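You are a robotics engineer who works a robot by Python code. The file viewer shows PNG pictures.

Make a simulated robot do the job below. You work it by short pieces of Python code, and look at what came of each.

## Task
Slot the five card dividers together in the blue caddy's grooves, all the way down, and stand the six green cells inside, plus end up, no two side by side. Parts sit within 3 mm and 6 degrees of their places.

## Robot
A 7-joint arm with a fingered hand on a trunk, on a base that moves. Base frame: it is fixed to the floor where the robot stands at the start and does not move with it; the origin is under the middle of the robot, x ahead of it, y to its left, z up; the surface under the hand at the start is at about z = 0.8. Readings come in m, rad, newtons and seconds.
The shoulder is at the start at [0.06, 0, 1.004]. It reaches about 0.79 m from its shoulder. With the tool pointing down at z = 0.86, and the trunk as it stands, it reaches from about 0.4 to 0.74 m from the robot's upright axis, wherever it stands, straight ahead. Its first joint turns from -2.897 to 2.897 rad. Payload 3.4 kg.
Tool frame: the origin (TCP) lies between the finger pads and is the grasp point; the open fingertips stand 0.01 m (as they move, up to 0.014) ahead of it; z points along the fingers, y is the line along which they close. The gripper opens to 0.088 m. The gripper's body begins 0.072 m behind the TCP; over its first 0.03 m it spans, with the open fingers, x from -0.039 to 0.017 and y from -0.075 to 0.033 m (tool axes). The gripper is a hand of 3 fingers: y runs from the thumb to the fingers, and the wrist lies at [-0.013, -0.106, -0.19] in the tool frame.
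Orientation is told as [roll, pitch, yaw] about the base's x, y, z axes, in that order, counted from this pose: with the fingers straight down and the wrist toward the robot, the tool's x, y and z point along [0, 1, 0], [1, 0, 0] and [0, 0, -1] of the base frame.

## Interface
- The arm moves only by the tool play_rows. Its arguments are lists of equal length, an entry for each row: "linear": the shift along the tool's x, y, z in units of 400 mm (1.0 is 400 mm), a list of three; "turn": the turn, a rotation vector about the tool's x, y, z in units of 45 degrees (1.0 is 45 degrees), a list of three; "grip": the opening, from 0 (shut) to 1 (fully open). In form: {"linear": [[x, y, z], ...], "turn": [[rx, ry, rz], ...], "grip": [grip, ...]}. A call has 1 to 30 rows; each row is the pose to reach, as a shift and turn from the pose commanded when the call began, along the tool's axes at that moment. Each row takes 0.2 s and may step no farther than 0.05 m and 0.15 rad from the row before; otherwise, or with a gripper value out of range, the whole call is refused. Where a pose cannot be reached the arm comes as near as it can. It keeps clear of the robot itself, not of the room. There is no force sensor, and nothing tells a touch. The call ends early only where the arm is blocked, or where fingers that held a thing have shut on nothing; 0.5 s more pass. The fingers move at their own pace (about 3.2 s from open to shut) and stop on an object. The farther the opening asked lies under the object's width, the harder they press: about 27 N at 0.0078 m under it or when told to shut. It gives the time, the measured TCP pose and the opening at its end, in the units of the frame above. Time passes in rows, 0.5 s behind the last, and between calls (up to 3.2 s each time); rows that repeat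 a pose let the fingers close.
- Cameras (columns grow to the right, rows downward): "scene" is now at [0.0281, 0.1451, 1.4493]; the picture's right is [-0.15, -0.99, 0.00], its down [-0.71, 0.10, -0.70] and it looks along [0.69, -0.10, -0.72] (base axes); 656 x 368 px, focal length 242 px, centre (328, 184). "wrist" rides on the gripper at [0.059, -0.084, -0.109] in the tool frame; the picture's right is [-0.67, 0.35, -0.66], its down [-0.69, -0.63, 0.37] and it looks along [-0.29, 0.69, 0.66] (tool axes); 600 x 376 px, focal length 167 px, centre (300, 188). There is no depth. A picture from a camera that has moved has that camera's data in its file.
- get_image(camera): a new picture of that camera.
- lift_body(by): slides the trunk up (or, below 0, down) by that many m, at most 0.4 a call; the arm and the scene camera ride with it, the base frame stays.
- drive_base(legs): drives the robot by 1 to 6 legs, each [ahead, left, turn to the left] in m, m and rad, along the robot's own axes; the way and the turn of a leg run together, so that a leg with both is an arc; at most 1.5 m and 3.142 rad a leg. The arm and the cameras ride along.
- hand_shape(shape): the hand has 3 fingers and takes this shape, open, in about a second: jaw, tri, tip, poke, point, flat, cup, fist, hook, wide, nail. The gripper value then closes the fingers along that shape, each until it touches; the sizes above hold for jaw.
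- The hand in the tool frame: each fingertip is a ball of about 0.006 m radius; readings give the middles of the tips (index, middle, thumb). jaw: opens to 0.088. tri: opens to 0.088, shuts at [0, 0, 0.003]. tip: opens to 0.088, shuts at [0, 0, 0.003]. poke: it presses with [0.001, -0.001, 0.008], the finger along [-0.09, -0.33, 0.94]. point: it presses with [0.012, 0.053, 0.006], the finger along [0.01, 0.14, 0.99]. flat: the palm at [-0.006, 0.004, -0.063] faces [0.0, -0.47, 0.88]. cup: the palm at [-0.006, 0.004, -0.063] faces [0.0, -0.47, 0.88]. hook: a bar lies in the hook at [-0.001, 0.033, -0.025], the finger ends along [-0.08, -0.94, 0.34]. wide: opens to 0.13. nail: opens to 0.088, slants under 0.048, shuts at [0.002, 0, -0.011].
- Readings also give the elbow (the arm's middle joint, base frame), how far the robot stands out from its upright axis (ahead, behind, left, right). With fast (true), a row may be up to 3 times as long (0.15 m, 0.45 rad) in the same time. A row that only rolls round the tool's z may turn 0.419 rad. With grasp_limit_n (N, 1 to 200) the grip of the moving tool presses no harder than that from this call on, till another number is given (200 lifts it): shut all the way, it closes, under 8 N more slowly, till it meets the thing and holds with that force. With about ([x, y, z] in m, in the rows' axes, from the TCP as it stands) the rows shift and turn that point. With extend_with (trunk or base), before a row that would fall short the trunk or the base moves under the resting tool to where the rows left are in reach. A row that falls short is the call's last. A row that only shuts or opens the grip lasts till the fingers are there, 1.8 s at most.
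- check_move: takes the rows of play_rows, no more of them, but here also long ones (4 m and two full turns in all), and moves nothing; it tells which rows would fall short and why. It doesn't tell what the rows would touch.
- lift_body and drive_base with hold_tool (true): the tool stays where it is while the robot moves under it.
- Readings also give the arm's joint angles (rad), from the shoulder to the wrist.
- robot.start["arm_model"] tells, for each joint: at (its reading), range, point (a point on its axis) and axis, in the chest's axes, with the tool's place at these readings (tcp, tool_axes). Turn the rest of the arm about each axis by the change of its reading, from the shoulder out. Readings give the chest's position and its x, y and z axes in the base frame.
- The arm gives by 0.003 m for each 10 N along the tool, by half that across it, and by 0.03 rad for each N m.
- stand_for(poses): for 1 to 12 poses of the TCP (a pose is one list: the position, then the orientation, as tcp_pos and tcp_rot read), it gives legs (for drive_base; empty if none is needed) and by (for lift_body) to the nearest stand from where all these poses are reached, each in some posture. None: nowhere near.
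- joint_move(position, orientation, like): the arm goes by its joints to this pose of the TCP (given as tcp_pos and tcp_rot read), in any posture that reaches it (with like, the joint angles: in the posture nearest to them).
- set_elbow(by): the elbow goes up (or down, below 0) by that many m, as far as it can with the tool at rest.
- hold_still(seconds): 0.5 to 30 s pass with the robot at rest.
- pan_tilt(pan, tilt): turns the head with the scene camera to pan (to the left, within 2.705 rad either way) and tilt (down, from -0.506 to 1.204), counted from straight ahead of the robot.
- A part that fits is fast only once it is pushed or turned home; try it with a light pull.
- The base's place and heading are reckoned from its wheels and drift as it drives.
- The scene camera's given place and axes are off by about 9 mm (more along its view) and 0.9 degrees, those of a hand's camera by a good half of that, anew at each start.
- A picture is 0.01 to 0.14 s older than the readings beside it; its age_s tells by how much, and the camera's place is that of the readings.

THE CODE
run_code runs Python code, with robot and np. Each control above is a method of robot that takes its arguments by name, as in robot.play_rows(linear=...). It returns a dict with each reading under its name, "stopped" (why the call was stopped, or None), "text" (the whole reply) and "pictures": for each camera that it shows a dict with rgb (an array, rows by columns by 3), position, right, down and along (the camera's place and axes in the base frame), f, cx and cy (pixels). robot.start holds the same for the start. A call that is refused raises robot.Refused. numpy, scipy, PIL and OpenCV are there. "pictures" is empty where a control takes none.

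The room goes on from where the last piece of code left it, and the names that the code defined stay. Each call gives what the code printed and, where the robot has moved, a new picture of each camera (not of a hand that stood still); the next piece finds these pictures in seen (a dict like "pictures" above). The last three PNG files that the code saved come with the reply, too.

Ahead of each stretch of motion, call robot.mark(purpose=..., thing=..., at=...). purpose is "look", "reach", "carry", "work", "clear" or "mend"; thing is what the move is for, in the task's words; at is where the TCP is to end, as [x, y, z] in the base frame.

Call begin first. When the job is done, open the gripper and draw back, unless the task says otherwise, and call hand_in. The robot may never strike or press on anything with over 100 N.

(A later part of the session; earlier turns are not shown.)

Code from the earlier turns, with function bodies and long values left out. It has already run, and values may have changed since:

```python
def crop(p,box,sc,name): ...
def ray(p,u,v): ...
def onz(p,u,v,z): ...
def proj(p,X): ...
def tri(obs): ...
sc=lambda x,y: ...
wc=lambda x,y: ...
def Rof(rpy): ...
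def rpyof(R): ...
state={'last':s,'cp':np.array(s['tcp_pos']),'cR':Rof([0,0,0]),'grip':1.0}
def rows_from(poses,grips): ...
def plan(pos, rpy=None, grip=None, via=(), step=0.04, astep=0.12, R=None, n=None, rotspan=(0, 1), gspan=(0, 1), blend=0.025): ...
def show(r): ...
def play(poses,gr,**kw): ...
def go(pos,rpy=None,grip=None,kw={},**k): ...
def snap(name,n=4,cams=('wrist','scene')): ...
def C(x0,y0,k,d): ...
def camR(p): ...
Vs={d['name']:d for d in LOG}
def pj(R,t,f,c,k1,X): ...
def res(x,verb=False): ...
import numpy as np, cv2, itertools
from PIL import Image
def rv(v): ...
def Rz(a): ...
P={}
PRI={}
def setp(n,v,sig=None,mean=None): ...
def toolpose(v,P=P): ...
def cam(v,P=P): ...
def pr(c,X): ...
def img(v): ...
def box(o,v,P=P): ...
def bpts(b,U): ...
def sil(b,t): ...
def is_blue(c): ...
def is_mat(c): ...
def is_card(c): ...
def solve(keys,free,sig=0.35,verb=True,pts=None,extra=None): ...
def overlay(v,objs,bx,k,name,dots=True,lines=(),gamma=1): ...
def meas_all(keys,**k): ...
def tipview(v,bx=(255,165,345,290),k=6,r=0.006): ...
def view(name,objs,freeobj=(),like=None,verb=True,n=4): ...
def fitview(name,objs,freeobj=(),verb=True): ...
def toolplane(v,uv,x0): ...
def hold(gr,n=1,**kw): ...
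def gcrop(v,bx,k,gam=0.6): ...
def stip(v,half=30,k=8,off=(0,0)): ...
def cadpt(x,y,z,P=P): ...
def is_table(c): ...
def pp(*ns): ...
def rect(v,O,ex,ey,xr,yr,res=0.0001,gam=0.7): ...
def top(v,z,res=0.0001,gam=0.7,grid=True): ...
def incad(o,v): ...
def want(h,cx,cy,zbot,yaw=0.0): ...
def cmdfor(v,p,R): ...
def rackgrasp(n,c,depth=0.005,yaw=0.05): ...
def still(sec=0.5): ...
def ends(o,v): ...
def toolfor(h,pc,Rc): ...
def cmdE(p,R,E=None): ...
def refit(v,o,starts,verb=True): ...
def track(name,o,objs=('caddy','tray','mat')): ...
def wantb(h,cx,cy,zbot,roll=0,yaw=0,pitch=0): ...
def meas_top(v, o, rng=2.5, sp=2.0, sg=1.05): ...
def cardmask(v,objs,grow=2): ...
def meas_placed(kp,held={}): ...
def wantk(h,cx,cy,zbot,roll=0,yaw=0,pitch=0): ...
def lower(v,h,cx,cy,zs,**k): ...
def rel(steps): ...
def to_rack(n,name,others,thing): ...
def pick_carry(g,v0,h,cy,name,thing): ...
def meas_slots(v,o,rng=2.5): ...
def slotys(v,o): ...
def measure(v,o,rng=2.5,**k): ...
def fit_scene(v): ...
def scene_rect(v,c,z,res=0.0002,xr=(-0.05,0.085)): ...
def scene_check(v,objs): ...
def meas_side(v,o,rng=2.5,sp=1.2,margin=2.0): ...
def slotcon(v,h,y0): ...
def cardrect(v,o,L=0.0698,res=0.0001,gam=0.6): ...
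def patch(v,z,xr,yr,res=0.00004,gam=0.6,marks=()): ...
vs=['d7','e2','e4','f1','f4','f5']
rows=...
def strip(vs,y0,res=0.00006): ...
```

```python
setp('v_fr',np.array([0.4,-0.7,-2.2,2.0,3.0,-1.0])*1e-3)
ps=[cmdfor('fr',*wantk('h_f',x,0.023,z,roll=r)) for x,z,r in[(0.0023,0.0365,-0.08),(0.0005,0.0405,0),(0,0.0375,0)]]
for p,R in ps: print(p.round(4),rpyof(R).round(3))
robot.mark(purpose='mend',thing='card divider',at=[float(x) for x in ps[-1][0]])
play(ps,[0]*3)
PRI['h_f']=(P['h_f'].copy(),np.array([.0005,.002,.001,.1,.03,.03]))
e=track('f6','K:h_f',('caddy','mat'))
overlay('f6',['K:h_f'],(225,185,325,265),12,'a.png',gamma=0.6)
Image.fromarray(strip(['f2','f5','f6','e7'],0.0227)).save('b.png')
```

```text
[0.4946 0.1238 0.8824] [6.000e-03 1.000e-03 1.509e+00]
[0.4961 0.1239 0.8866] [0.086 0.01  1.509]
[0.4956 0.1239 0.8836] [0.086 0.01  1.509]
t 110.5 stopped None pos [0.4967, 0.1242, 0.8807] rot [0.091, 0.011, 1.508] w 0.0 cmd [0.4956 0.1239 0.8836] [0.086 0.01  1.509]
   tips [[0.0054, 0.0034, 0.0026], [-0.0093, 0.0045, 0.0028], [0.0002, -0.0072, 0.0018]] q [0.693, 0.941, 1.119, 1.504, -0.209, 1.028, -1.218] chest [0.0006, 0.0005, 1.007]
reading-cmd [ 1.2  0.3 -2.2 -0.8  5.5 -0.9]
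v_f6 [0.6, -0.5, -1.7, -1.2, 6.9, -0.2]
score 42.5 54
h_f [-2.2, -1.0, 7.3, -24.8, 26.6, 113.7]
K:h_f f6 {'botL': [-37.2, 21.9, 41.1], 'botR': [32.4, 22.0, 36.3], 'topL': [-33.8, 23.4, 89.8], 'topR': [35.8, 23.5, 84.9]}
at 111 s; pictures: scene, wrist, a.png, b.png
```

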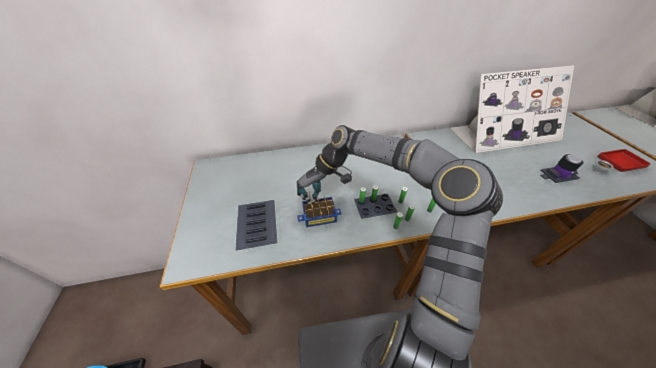

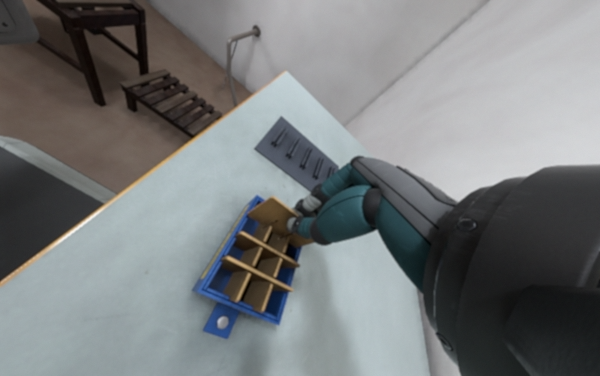

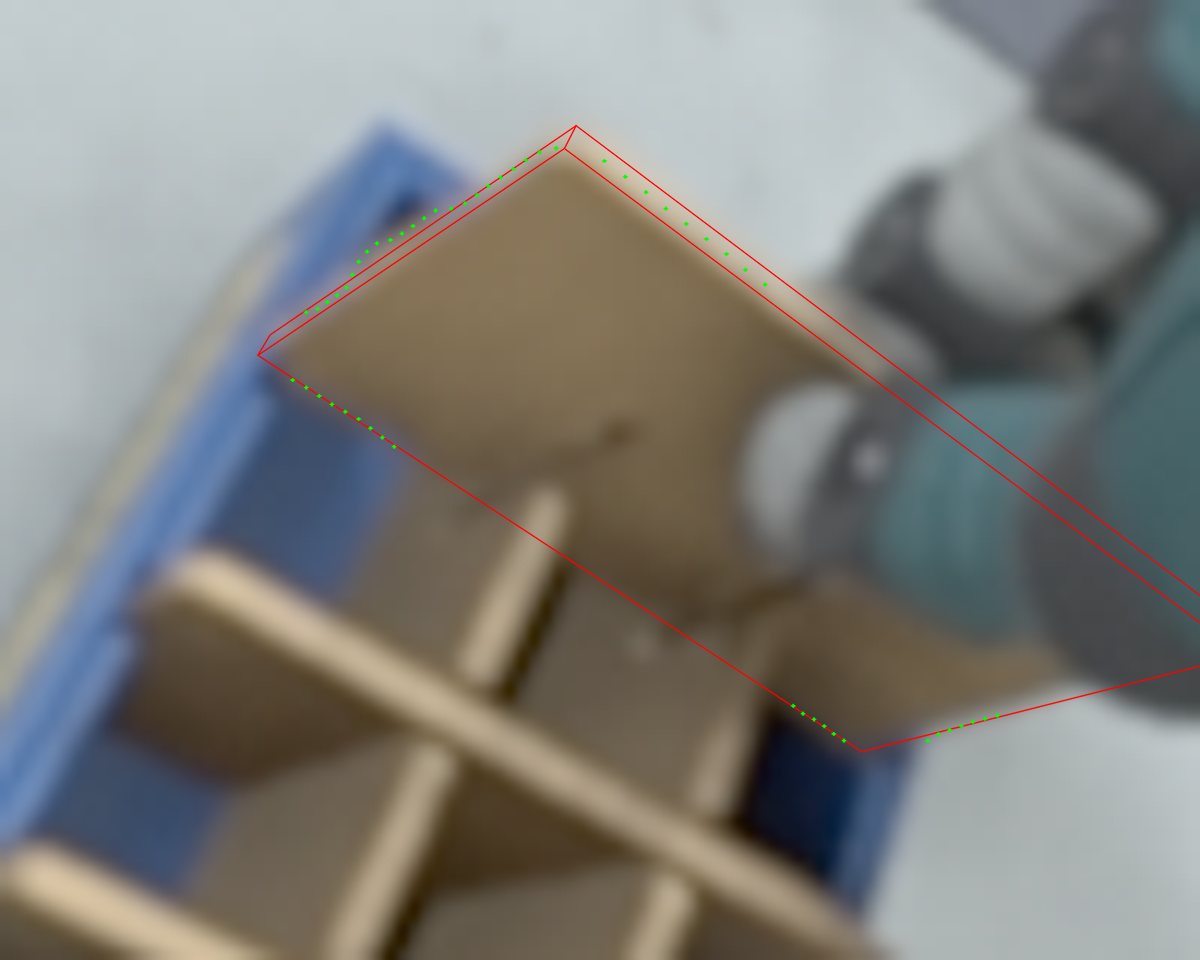

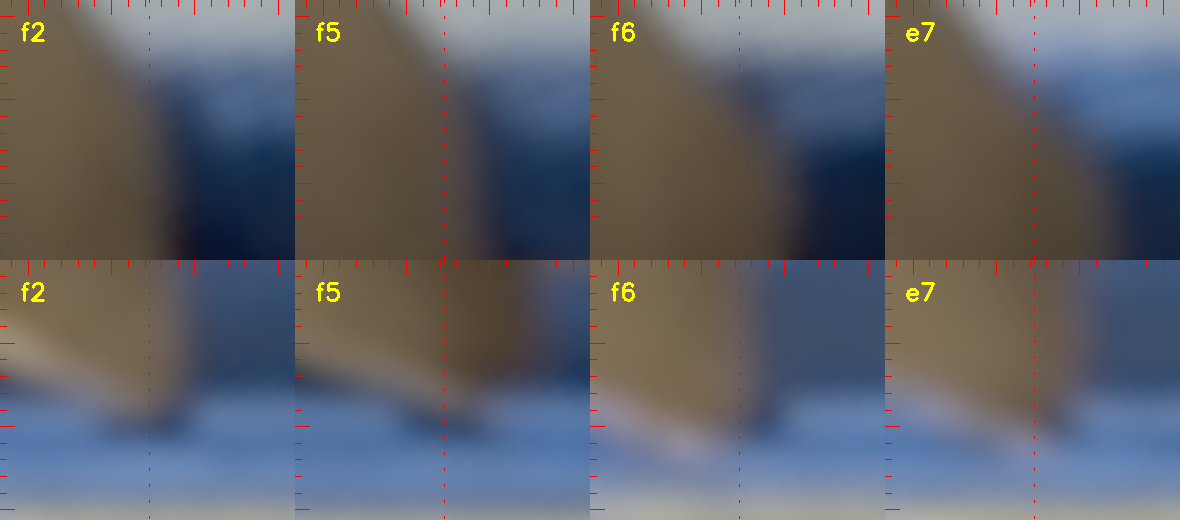

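```python
PRI['h_f']=(np.array([-2.3,-1.2,6.5,-20,5,113])*1e-3,np.array([.0003,.002,.001,.1,.005,.012]))
refit('f6','K:h_f',[np.array([-2.4,-1.4,6.3,r,0,112])*1e-3 for r in(0,-20,-40)])
ps=[cmdfor('fr',*wantk('h_f',x,0.023,z,roll=r)) for x,z,r in[(0,0.037,0)]]
for p,R in ps: print(p.round(4),rpyof(R).round(3))
robot.mark(purpose='carry',thing='card divider',at=[float(x) for x in ps[-1][0]])
play(ps,[0])
e=track('f7','K:h_f',('caddy','mat'))
overlay('f7',['K:h_f'],(225,185,325,265),12,'a.png',gamma=0.6)
Image.fromarray(strip(['f2','e6','f7','f6','e7'],0.0227)).save('b.png')
```

```text
score 39.4 55
h_f [-2.5, -1.0, 7.4, -23.1, 18.4, 111.4]
K:h_f f6 {'botL': [-37.3, 22.1, 41.3], 'botR': [32.3, 22.1, 36.3], 'topL': [-33.9, 23.2, 89.9], 'topR': [35.7, 23.1, 85.0]}
[0.4955 0.1241 0.8824] [ 0.021 -0.015  1.51 ]
t 111.2 stopped None pos [0.4961, 0.1234, 0.8806] rot [0.017, -0.013, 1.509] w 0.0 cmd [0.4955 0.1241 0.8824] [ 0.021 -0.015  1.51 ]
   tips [[0.0047, 0.0027, 0.0039], [-0.0093, 0.0045, 0.0028], [0.0002, -0.0072, 0.0018]] q [0.756, 0.92, 1.154, 1.592, -0.209, 0.934, -1.262] chest [0.0006, 0.0005, 1.007]
reading-cmd [-0.2 -1.2 -1.  -2.5 -3.8 -1.1]
v_f7 [-0.1, -0.7, -2.0, -3.2, -2.2, -0.6]
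score 39.4 55
h_f [-2.6, -1.0, 7.2, -5.4, 14.6, 86.9]
K:h_f f7 {'botL': [-36.0, 23.8, 37.5], 'botR': [33.7, 22.1, 36.6], 'topL': [-35.4, 23.8, 86.3], 'topR': [34.3, 22.1, 85.4]}
at 111 s; pictures: scene, wrist, a.png, b.png
```

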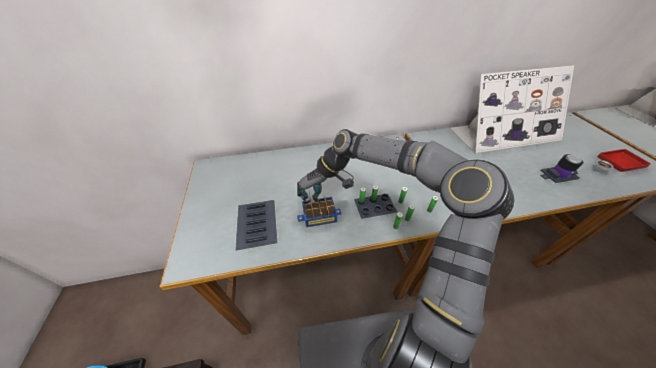

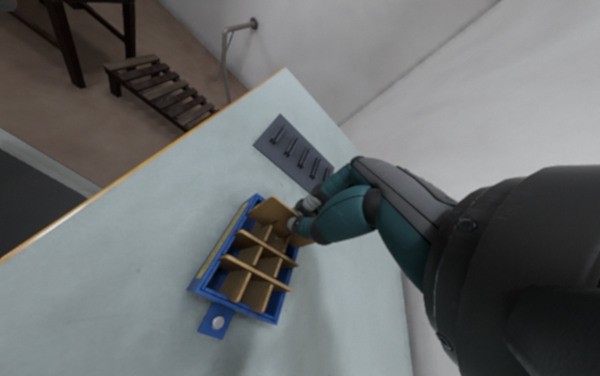

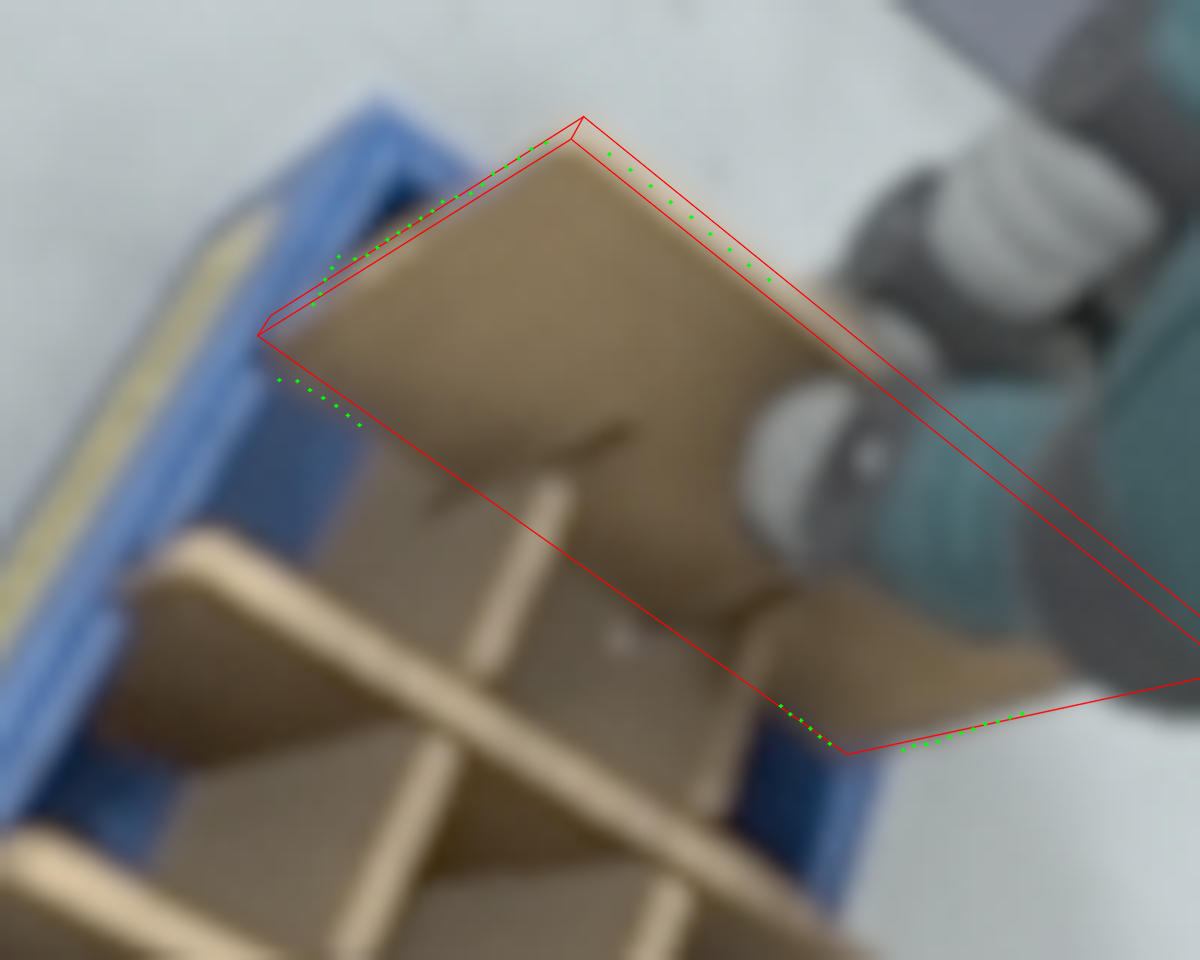

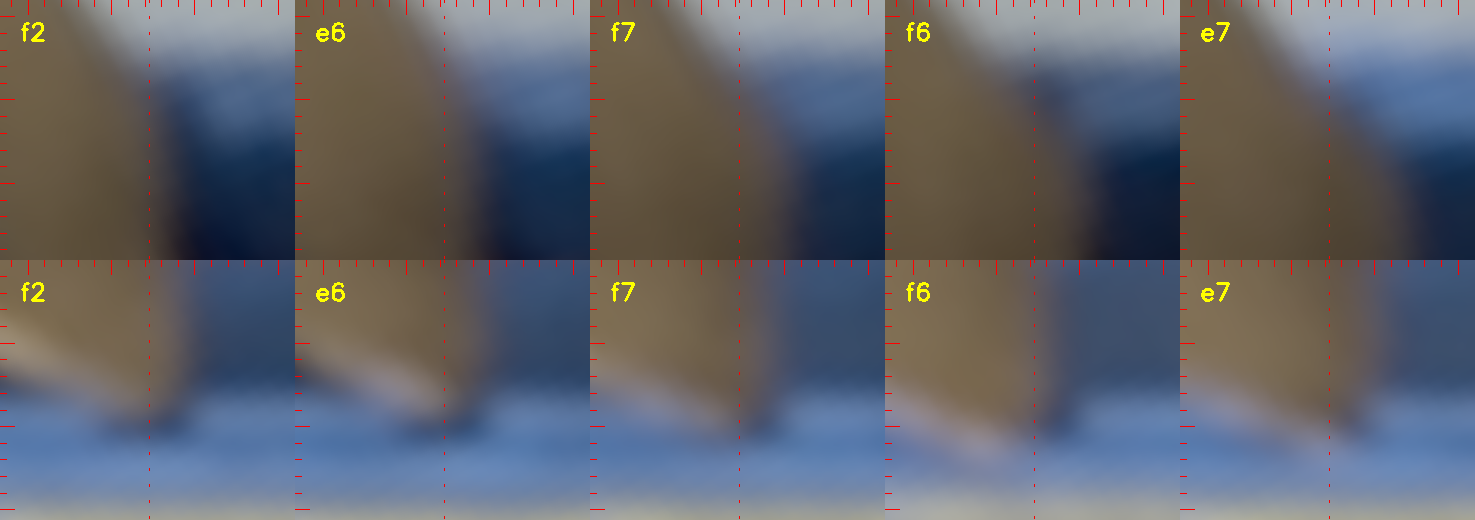

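```python
def cross(v,y0,side):
    R=Rz(P['cad'][2]);out=[]
    for y in ([y0+0.0014] if side<0 else [y0-0.0003]):
        xs=side*np.arange(0.031,0.039,0.0001)
        X=np.array([cadpt(x,y,0.0373) for x in xs]);U=(pr(cam(v),X)-.5).astype(np.float32)
        c=cv2.remap(img(v),U[None,:,0],U[None,:,1],cv2.INTER_CUBIC)[0];d=c[:,0]-c[:,2]
        k=np.argmax(d<-12);out.append(round(xs[k]*1e3,1))
    return out[0]
for v,y0 in [(v,-.0227) for v in('c5','c6','c7')]+[(v,0) for v in('d6','d7','d8')]+[(v,.0227) for v in('e5','e6','e7','e8','e9','f0','f2','f3','f4','f5','f6','f7')]:
    a,b=cross(v,y0,-1),cross(v,y0,1);print(v,a,b,round((a+b)/2,2))
```

```text
c5 -34.1 34.1 0.0
c6 -34.4 34.9 0.25
c7 -34.5 34.4 -0.05
d6 -33.8 35.7 0.95
d7 -34.6 35.0 0.2
d8 -34.1 34.1 0.0
e5 -34.3 31.0 -1.65
e6 -34.0 38.5 2.25
e7 -35.4 34.4 -0.5
e8 -35.6 34.6 -0.5
e9 -35.2 33.2 -1.0
f0 -35.1 33.4 -0.85
f2 -34.2 35.1 0.45
f3 -33.7 35.9 1.1
f4 -34.0 35.9 0.95
f5 -33.6 31.0 -1.3
f6 -35.7 35.1 -0.3
f7 -34.8 35.9 0.55
at 111 s; pictures: none, as the robot has not moved
```

```python
robot.mark(purpose='carry',thing='card divider',at=[float(x) for x in state['cp']+[0,0,-0.016]])
rel([(0.1,0,-2.5),(0.1,0,-5)])
e=track('f8','K:h_f',('caddy','mat'))
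overlay('f8',['K:h_f'],(225,185,325,265),12,'a.png',gamma=0.6)
Image.fromarray(strip(['f3','f7','f8','e7','e8'],0.0227)).save('b.png')
print(cross('f8',.0227,-1),cross('f8',.0227,1))
```

```text
t 111.9 stopped None pos [0.4964, 0.1224, 0.8759] rot [0.018, -0.013, 1.509] w 0.0 cmd [0.4956 0.1241 0.8774] [ 0.021 -0.015  1.51 ]
   tips [[0.0047, 0.0027, 0.0039], [-0.0091, 0.0048, 0.0026], [-0.0002, -0.0056, 0.0018]] q [0.75, 0.932, 1.145, 1.59, -0.213, 0.929, -1.269] chest [0.0006, 0.0005, 1.007]
reading-cmd [ 0.7 -1.2 -1.5 -2.5 -2.8 -1.1]
v_f8 [0.7, -1.6, -2.2, -2.9, -1.3, -0.9]
score 31.3 44
h_f [-2.4, -0.2, 7.5, -23.5, 8.6, 105.1]
K:h_f f8 {'botL': [-35.0, 22.8, 32.0], 'botR': [34.7, 22.3, 32.3], 'topL': [-35.3, 22.5, 80.7], 'topR': [34.5, 22.1, 81.1]}
-34.2 35.6
at 112 s; pictures: scene, wrist, a.png, b.png
```

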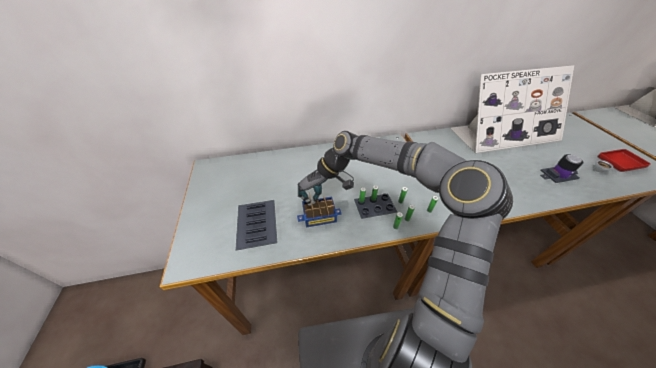

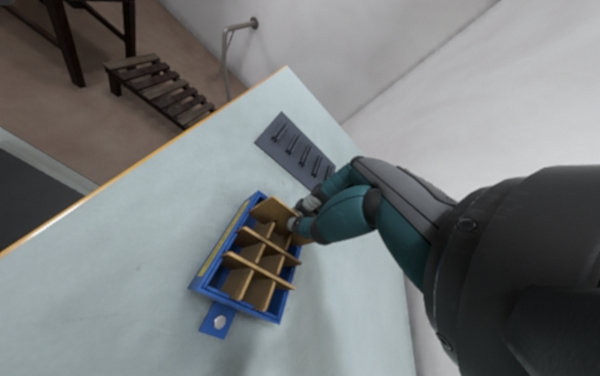

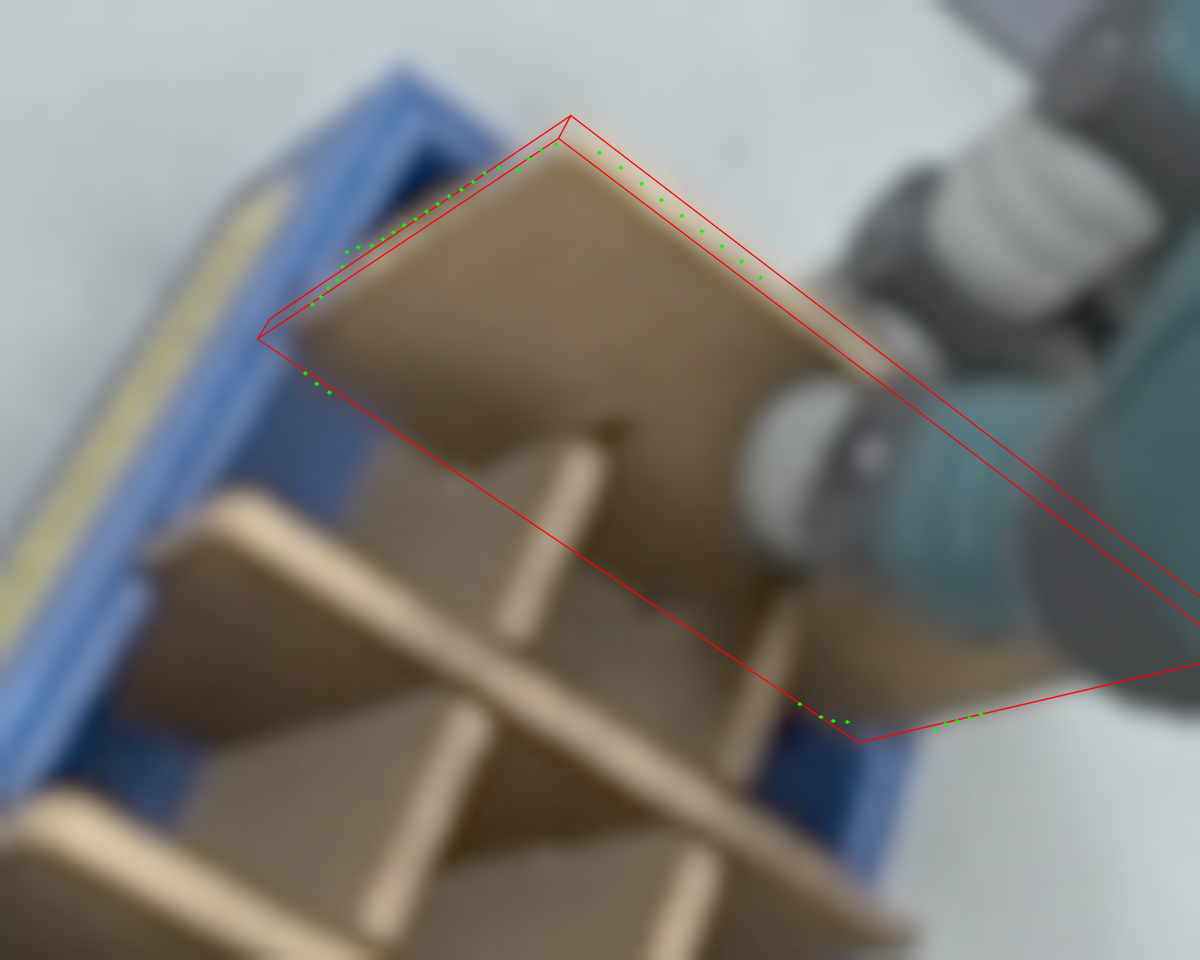

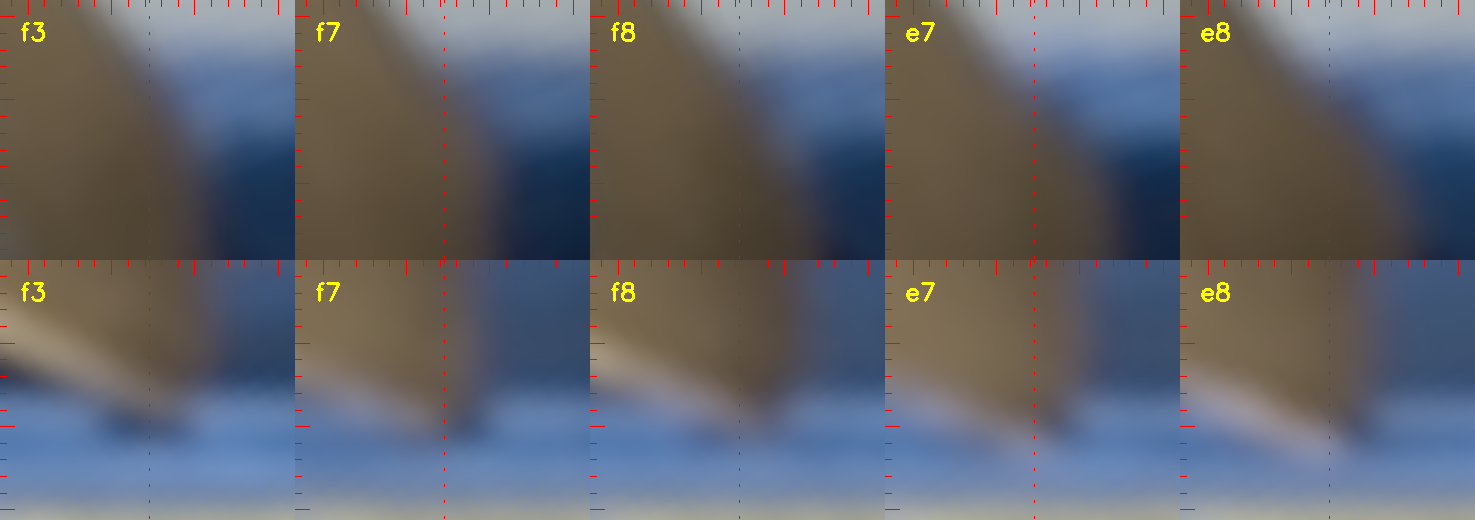

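```python
rel([(0,0.2,-3.5),(0,0.4,-7),(0,0.4,-10.5)])
e=track('f9','K:h_f',('caddy','mat'))
overlay('f9',['K:h_f'],(225,185,325,265),12,'a.png',gamma=0.6)
```

```text
t 113.0 stopped None pos [0.4961, 0.1227, 0.8654] rot [0.018, -0.012, 1.508] w 0.0 cmd [0.4955 0.1245 0.8669] [ 0.021 -0.015  1.51 ]
   tips [[0.0051, 0.0029, 0.0034], [-0.0091, 0.0048, 0.0026], [-0.0007, -0.0066, 0.0013]] q [0.745, 0.946, 1.131, 1.599, -0.222, 0.906, -1.274] chest [0.0006, 0.0004, 1.007]
reading-cmd [ 0.4 -1.8 -1.5 -3.5 -2.7 -2.1]
v_f9 [0.4, -1.2, -1.9, -2.6, -1.1, -1.2]
score 19.8 26
h_f [-2.1, 0.1, 7.7, -58.4, 5.4, 103.0]
K:h_f f9 {'botL': [-33.9, 23.9, 20.8], 'botR': [35.8, 23.3, 23.6], 'topL': [-35.8, 23.7, 69.5], 'topR': [33.9, 23.0, 72.3]}
at 113 s; pictures: scene, wrist, a.png
```

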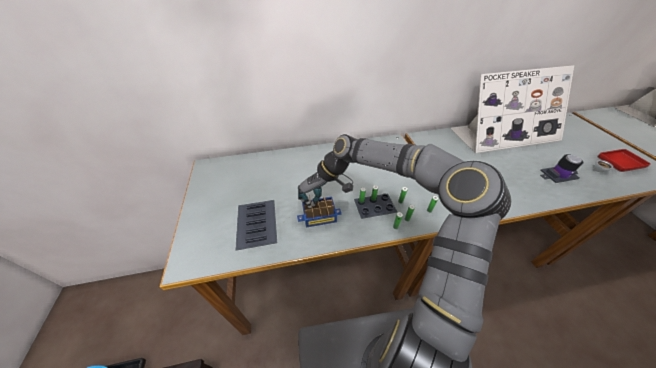

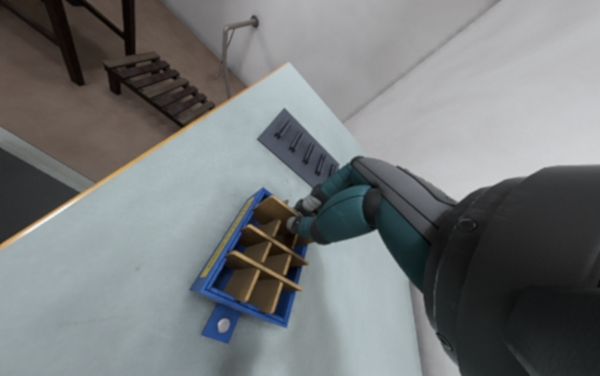

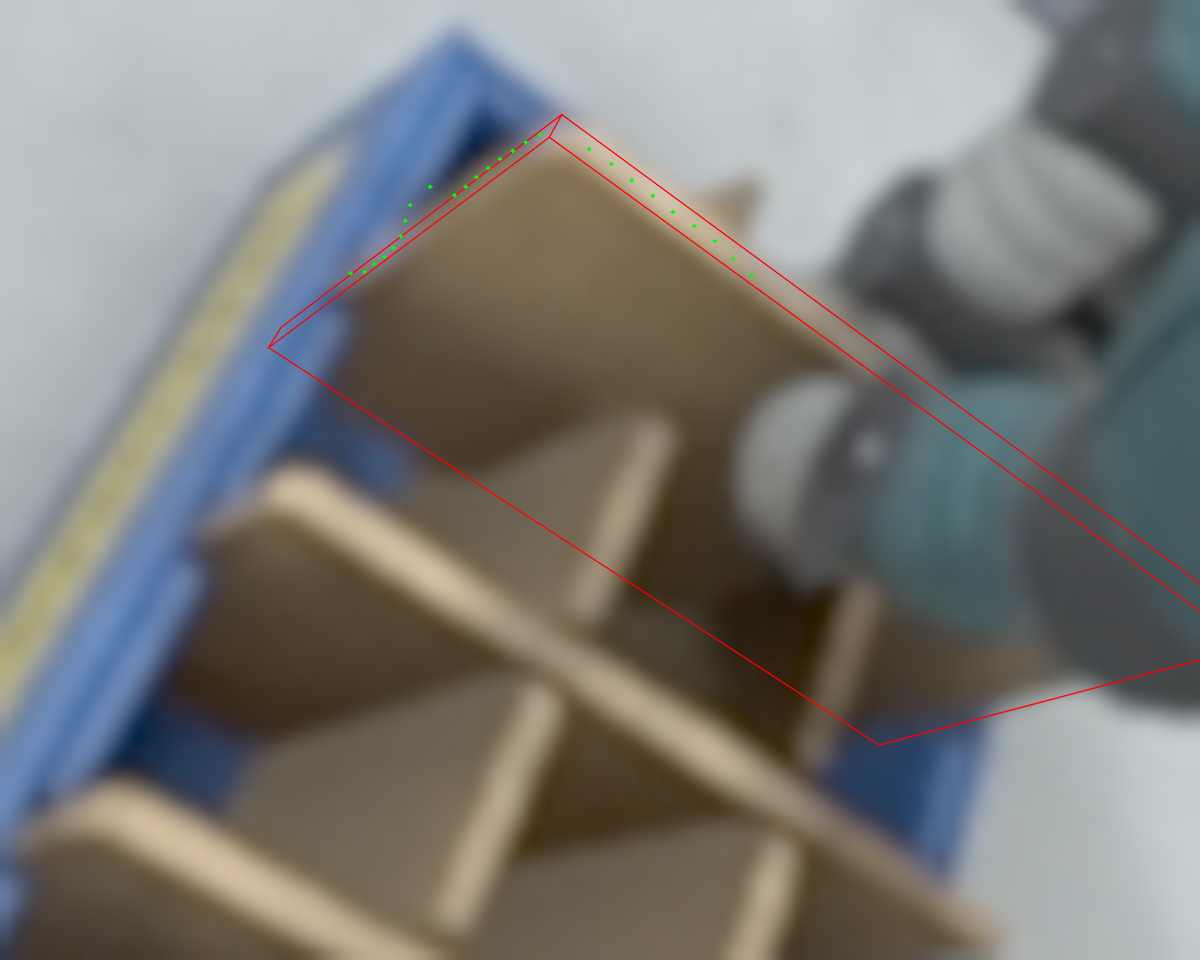

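```python
robot.mark(purpose='clear',thing='card divider',at=[float(x) for x in state['cp']])
hold(0.08,1)
view('g0',['caddy','mat'],verb=False);pp('v_g0')
overlay('g0',['K:p5','K:p4','K:p3'],(205,180,335,320),8,'a.png',gamma=0.6)
```

```text
t 114.6 stopped None pos [0.496, 0.1229, 0.8653] rot [0.018, -0.012, 1.508] w 0.0067 cmd [0.4955 0.1245 0.8669] [ 0.021 -0.015  1.51 ]
   tips [[0.0049, 0.0091, 0.0029], [-0.0079, 0.0106, 0.0025], [0.0002, -0.0103, 0.003]] q [0.745, 0.946, 1.131, 1.599, -0.222, 0.904, -1.274] chest [0.0006, 0.0005, 1.007]
reading-cmd [ 0.3 -1.6 -1.6 -3.5 -2.7 -2.1]
v_g0 [0.3, -1.0, -2.0, -2.9, -1.0, -1.1]
at 115 s; pictures: scene, wrist, a.png
```

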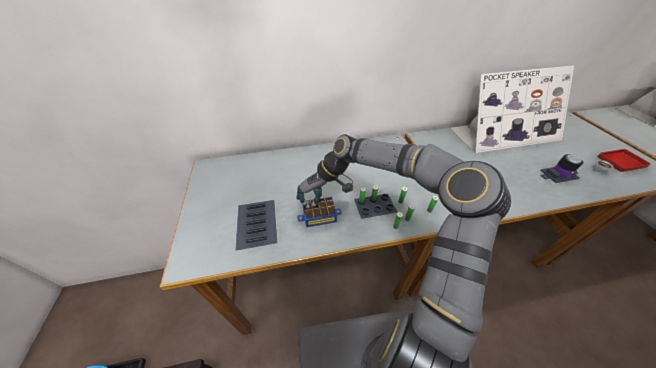

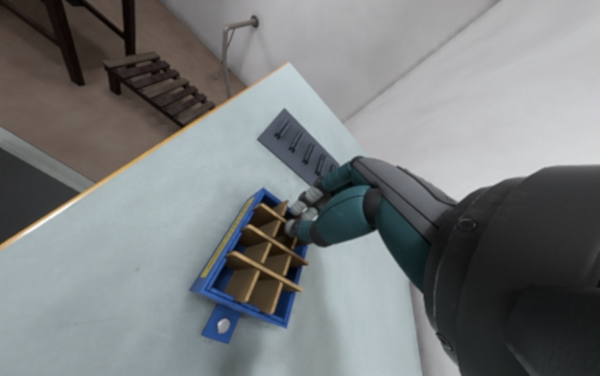

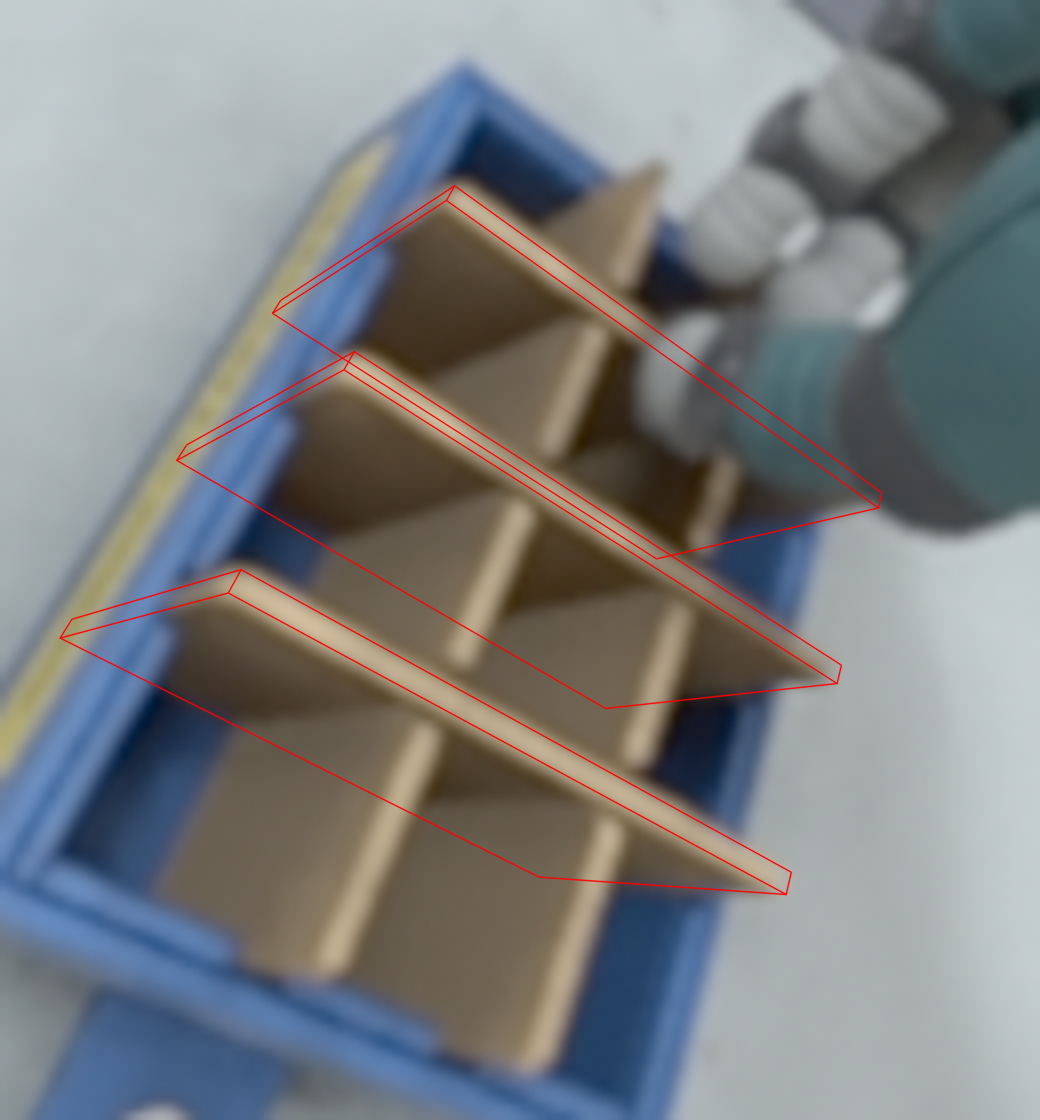

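```python
PLACED=['L:p1','L:p2','K:p3','K:p4','K:p5']
d=snap('g0s',n=12,cams=('scene',))
im=d['scene']['avg']
Image.fromarray(im.round().astype(np.uint8)).crop((345,175,450,240)).resize((1470,910),Image.LANCZOS).save('a.png')
for v in Vs:
    if v=='start': continue
    try:
        c=cam(v)
    except Exception as e: continue
    u=[pr(c,P['c%d'%i]).round(0).astype(int).tolist() for i in range(1,7)]
    if v[0] in 'vab': print(v,u)
print(type(c),[np.shape(x) for x in c])
```

```text
v1 [[339, 233], [355, 248], [384, 291], [411, 351], [382, 347], [360, 354]]
v2 [[404, 291], [416, 301], [439, 337], [465, 394], [448, 396], [437, 409]]
v3 [[452, 337], [462, 347], [483, 384], [512, 447], [501, 453], [495, 470]]
v4 [[452, 334], [462, 344], [483, 381], [513, 444], [501, 449], [496, 466]]
v5 [[459, 336], [469, 347], [491, 385], [522, 451], [512, 457], [508, 475]]
v6 [[452, 334], [462, 344], [483, 381], [512, 444], [500, 449], [495, 466]]
v7 [[460, 337], [469, 347], [491, 386], [523, 451], [513, 458], [509, 476]]
v8 [[458, 333], [468, 343], [489, 381], [520, 445], [509, 450], [505, 467]]
v9 [[456, 333], [465, 343], [486, 381], [516, 444], [505, 448], [500, 465]]
v10 [[462, 333], [472, 344], [493, 382], [523, 446], [513, 451], [509, 467]]
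a1 [[370, 270], [385, 285], [413, 330], [443, 399], [417, 397], [398, 410]]
a2 [[371, 273], [386, 288], [413, 334], [443, 405], [418, 404], [400, 418]]
a3 [[377, 270], [391, 285], [418, 329], [448, 397], [425, 398], [409, 413]]
a4 [[397, 269], [412, 285], [439, 332], [472, 405], [453, 408], [440, 427]]
a5 [[398, 269], [412, 285], [440, 332], [473, 406], [454, 409], [441, 428]]
a6 [[399, 268], [413, 284], [441, 332], [474, 406], [455, 409], [443, 428]]
b0 [[457, 382], [468, 391], [491, 431], [526, 506], [514, 523], [510, 553]]
b1 [[477, 388], [487, 398], [511, 439], [549, 519], [541, 540], [540, 575]]
b2 [[368, 289], [385, 304], [415, 353], [447, 430], [419, 433], [398, 453]]
b3 [[370, 288], [386, 302], [419, 350], [458, 427], [434, 435], [419, 461]]
b30 [[370, 288], [386, 302], [419, 350], [458, 427], [434, 435], [419, 460]]
b31 [[370, 288], [386, 302], [419, 350], [458, 427], [434, 435], [419, 460]]
b32 [[370, 288], [386, 302], [419, 350], [458, 427], [434, 435], [419, 460]]
b33 [[370, 288], [386, 302], [419, 350], [458, 427], [434, 435], [419, 460]]
b4 [[373, 289], [391, 304], [426, 355], [470, 439], [444, 445], [427, 470]]
b5 [[378, 290], [396, 306], [432, 357], [477, 443], [452, 450], [437, 477]]
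b6 [[378, 287], [395, 303], [428, 354], [471, 437], [448, 445], [434, 473]]
b7 [[358, 290], [370, 305], [393, 350], [418, 421], [400, 429], [386, 452]]
b8 [[369, 292], [386, 307], [418, 357], [458, 440], [433, 446], [417, 472]]
b9 [[369, 292], [386, 307], [418, 357], [458, 440], [433, 447], [417, 472]]
b10 [[369, 288], [385, 303], [416, 350], [452, 426], [429, 434], [413, 458]]
b11 [[374, 288], [390, 303], [421, 351], [456, 428], [432, 436], [416, 460]]
b12 [[371, 288], [386, 303], [414, 349], [445, 423], [423, 431], [407, 454]]
b13 [[378, 289], [395, 304], [426, 353], [463, 433], [439, 441], [423, 466]]
b14 [[399, 288], [415, 305], [448, 358], [490, 444], [470, 455], [458, 486]]
b15 [[380, 289], [396, 304], [428, 353], [465, 433], [441, 441], [425, 467]]
<class 'tuple'> [(3, 3), (3,), (), (2,)]
at 115 s; pictures: a.png
```

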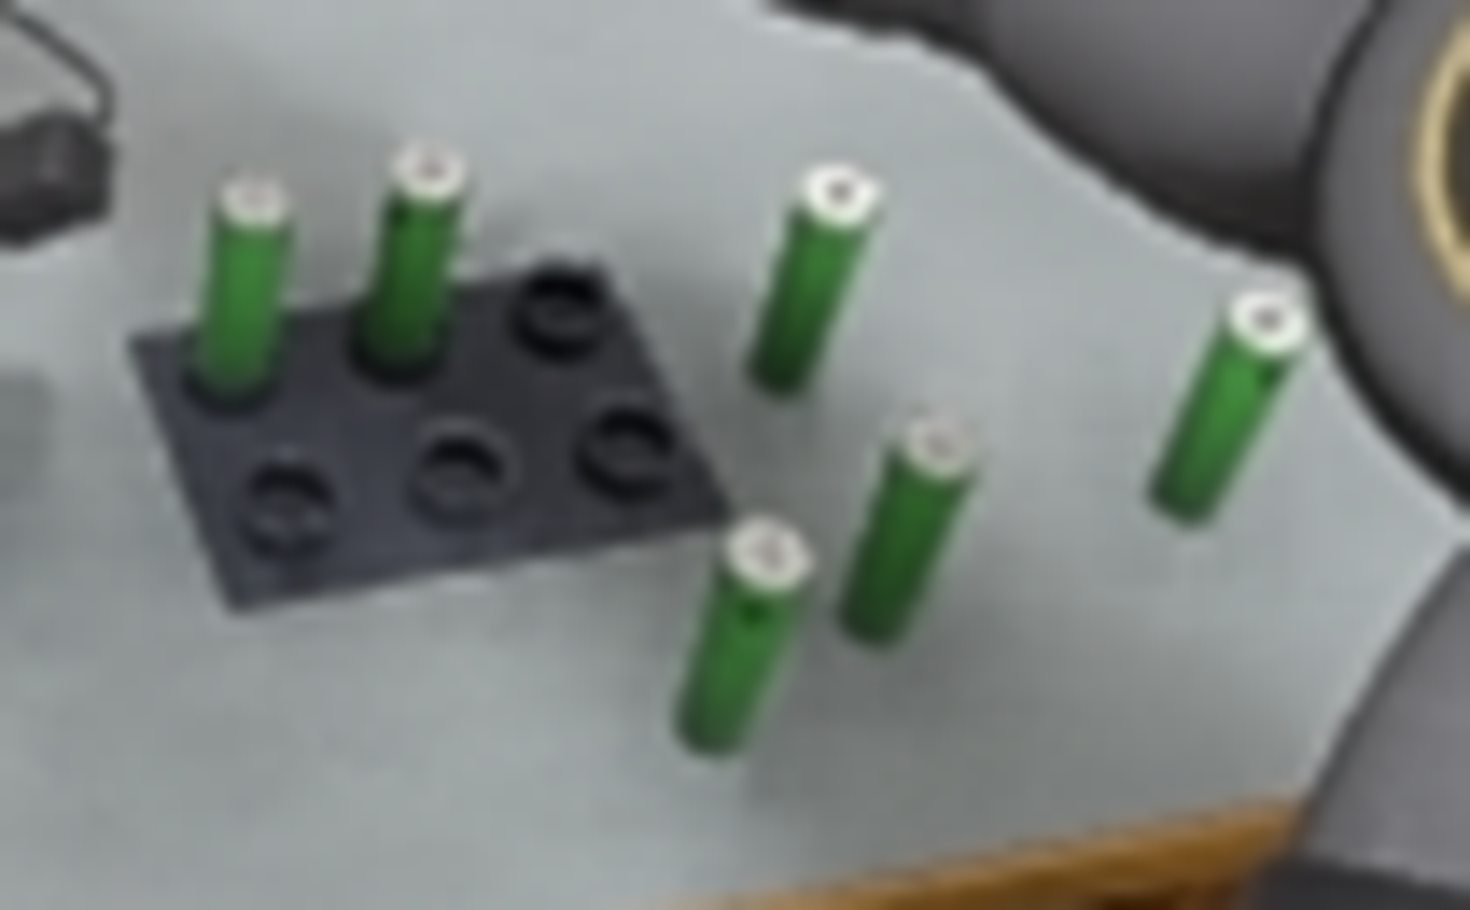

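```python
def cylpts(top,axis,r,L,n=48):
    a=np.cross(axis,[1,0,0]);a/=np.linalg.norm(a);b=np.cross(axis,a);th=np.linspace(0,2*np.pi,n,endpoint=False)[:,None]
    ring=r*(np.cos(th)*a+np.sin(th)*b);return top+ring,top-L*np.array(axis)+ring
def cyl_overlay(v,cyls,bx,k,gam=0.7,c=None):
    im=gcrop(v,bx,k,gam).copy();c=cam(v) if c is None else c
    for (t,ax,r,L) in cyls:
        A,B=cylpts(np.array(t),np.array(ax,float),r,L)
        ua=(pr(c,A)-bx[:2])*k-.5;ub=(pr(c,B)-bx[:2])*k-.5
        hull=cv2.convexHull(np.vstack([ua,ub]).astype(np.float32))[:,0]
        cv2.polylines(im,[(hull*16).round().astype(np.int32)],True,(255,0,0),1,cv2.LINE_AA,4)
        cv2.polylines(im,[(ua*16).round().astype(np.int32)],True,(255,0,0),1,cv2.LINE_AA,4)
    return im
Z=np.array([0,0,1.])
cy=[(P['c%d'%i],Z,0.009,0.064) for i in range(1,7)]
Image.fromarray(cyl_overlay('v1',cy,(290,215,440,376),7)).save('a.png')
Image.fromarray(cyl_overlay('b15',cy,(300,270,460,376),8)).save('b.png')
cs=fit_scene('g0')
Image.fromarray(cyl_overlay('S:g0',cy,(345,175,450,240),13,c=cs)).save('c.png')
```

```text
at 115 s; pictures: a.png, b.png, c.png
```

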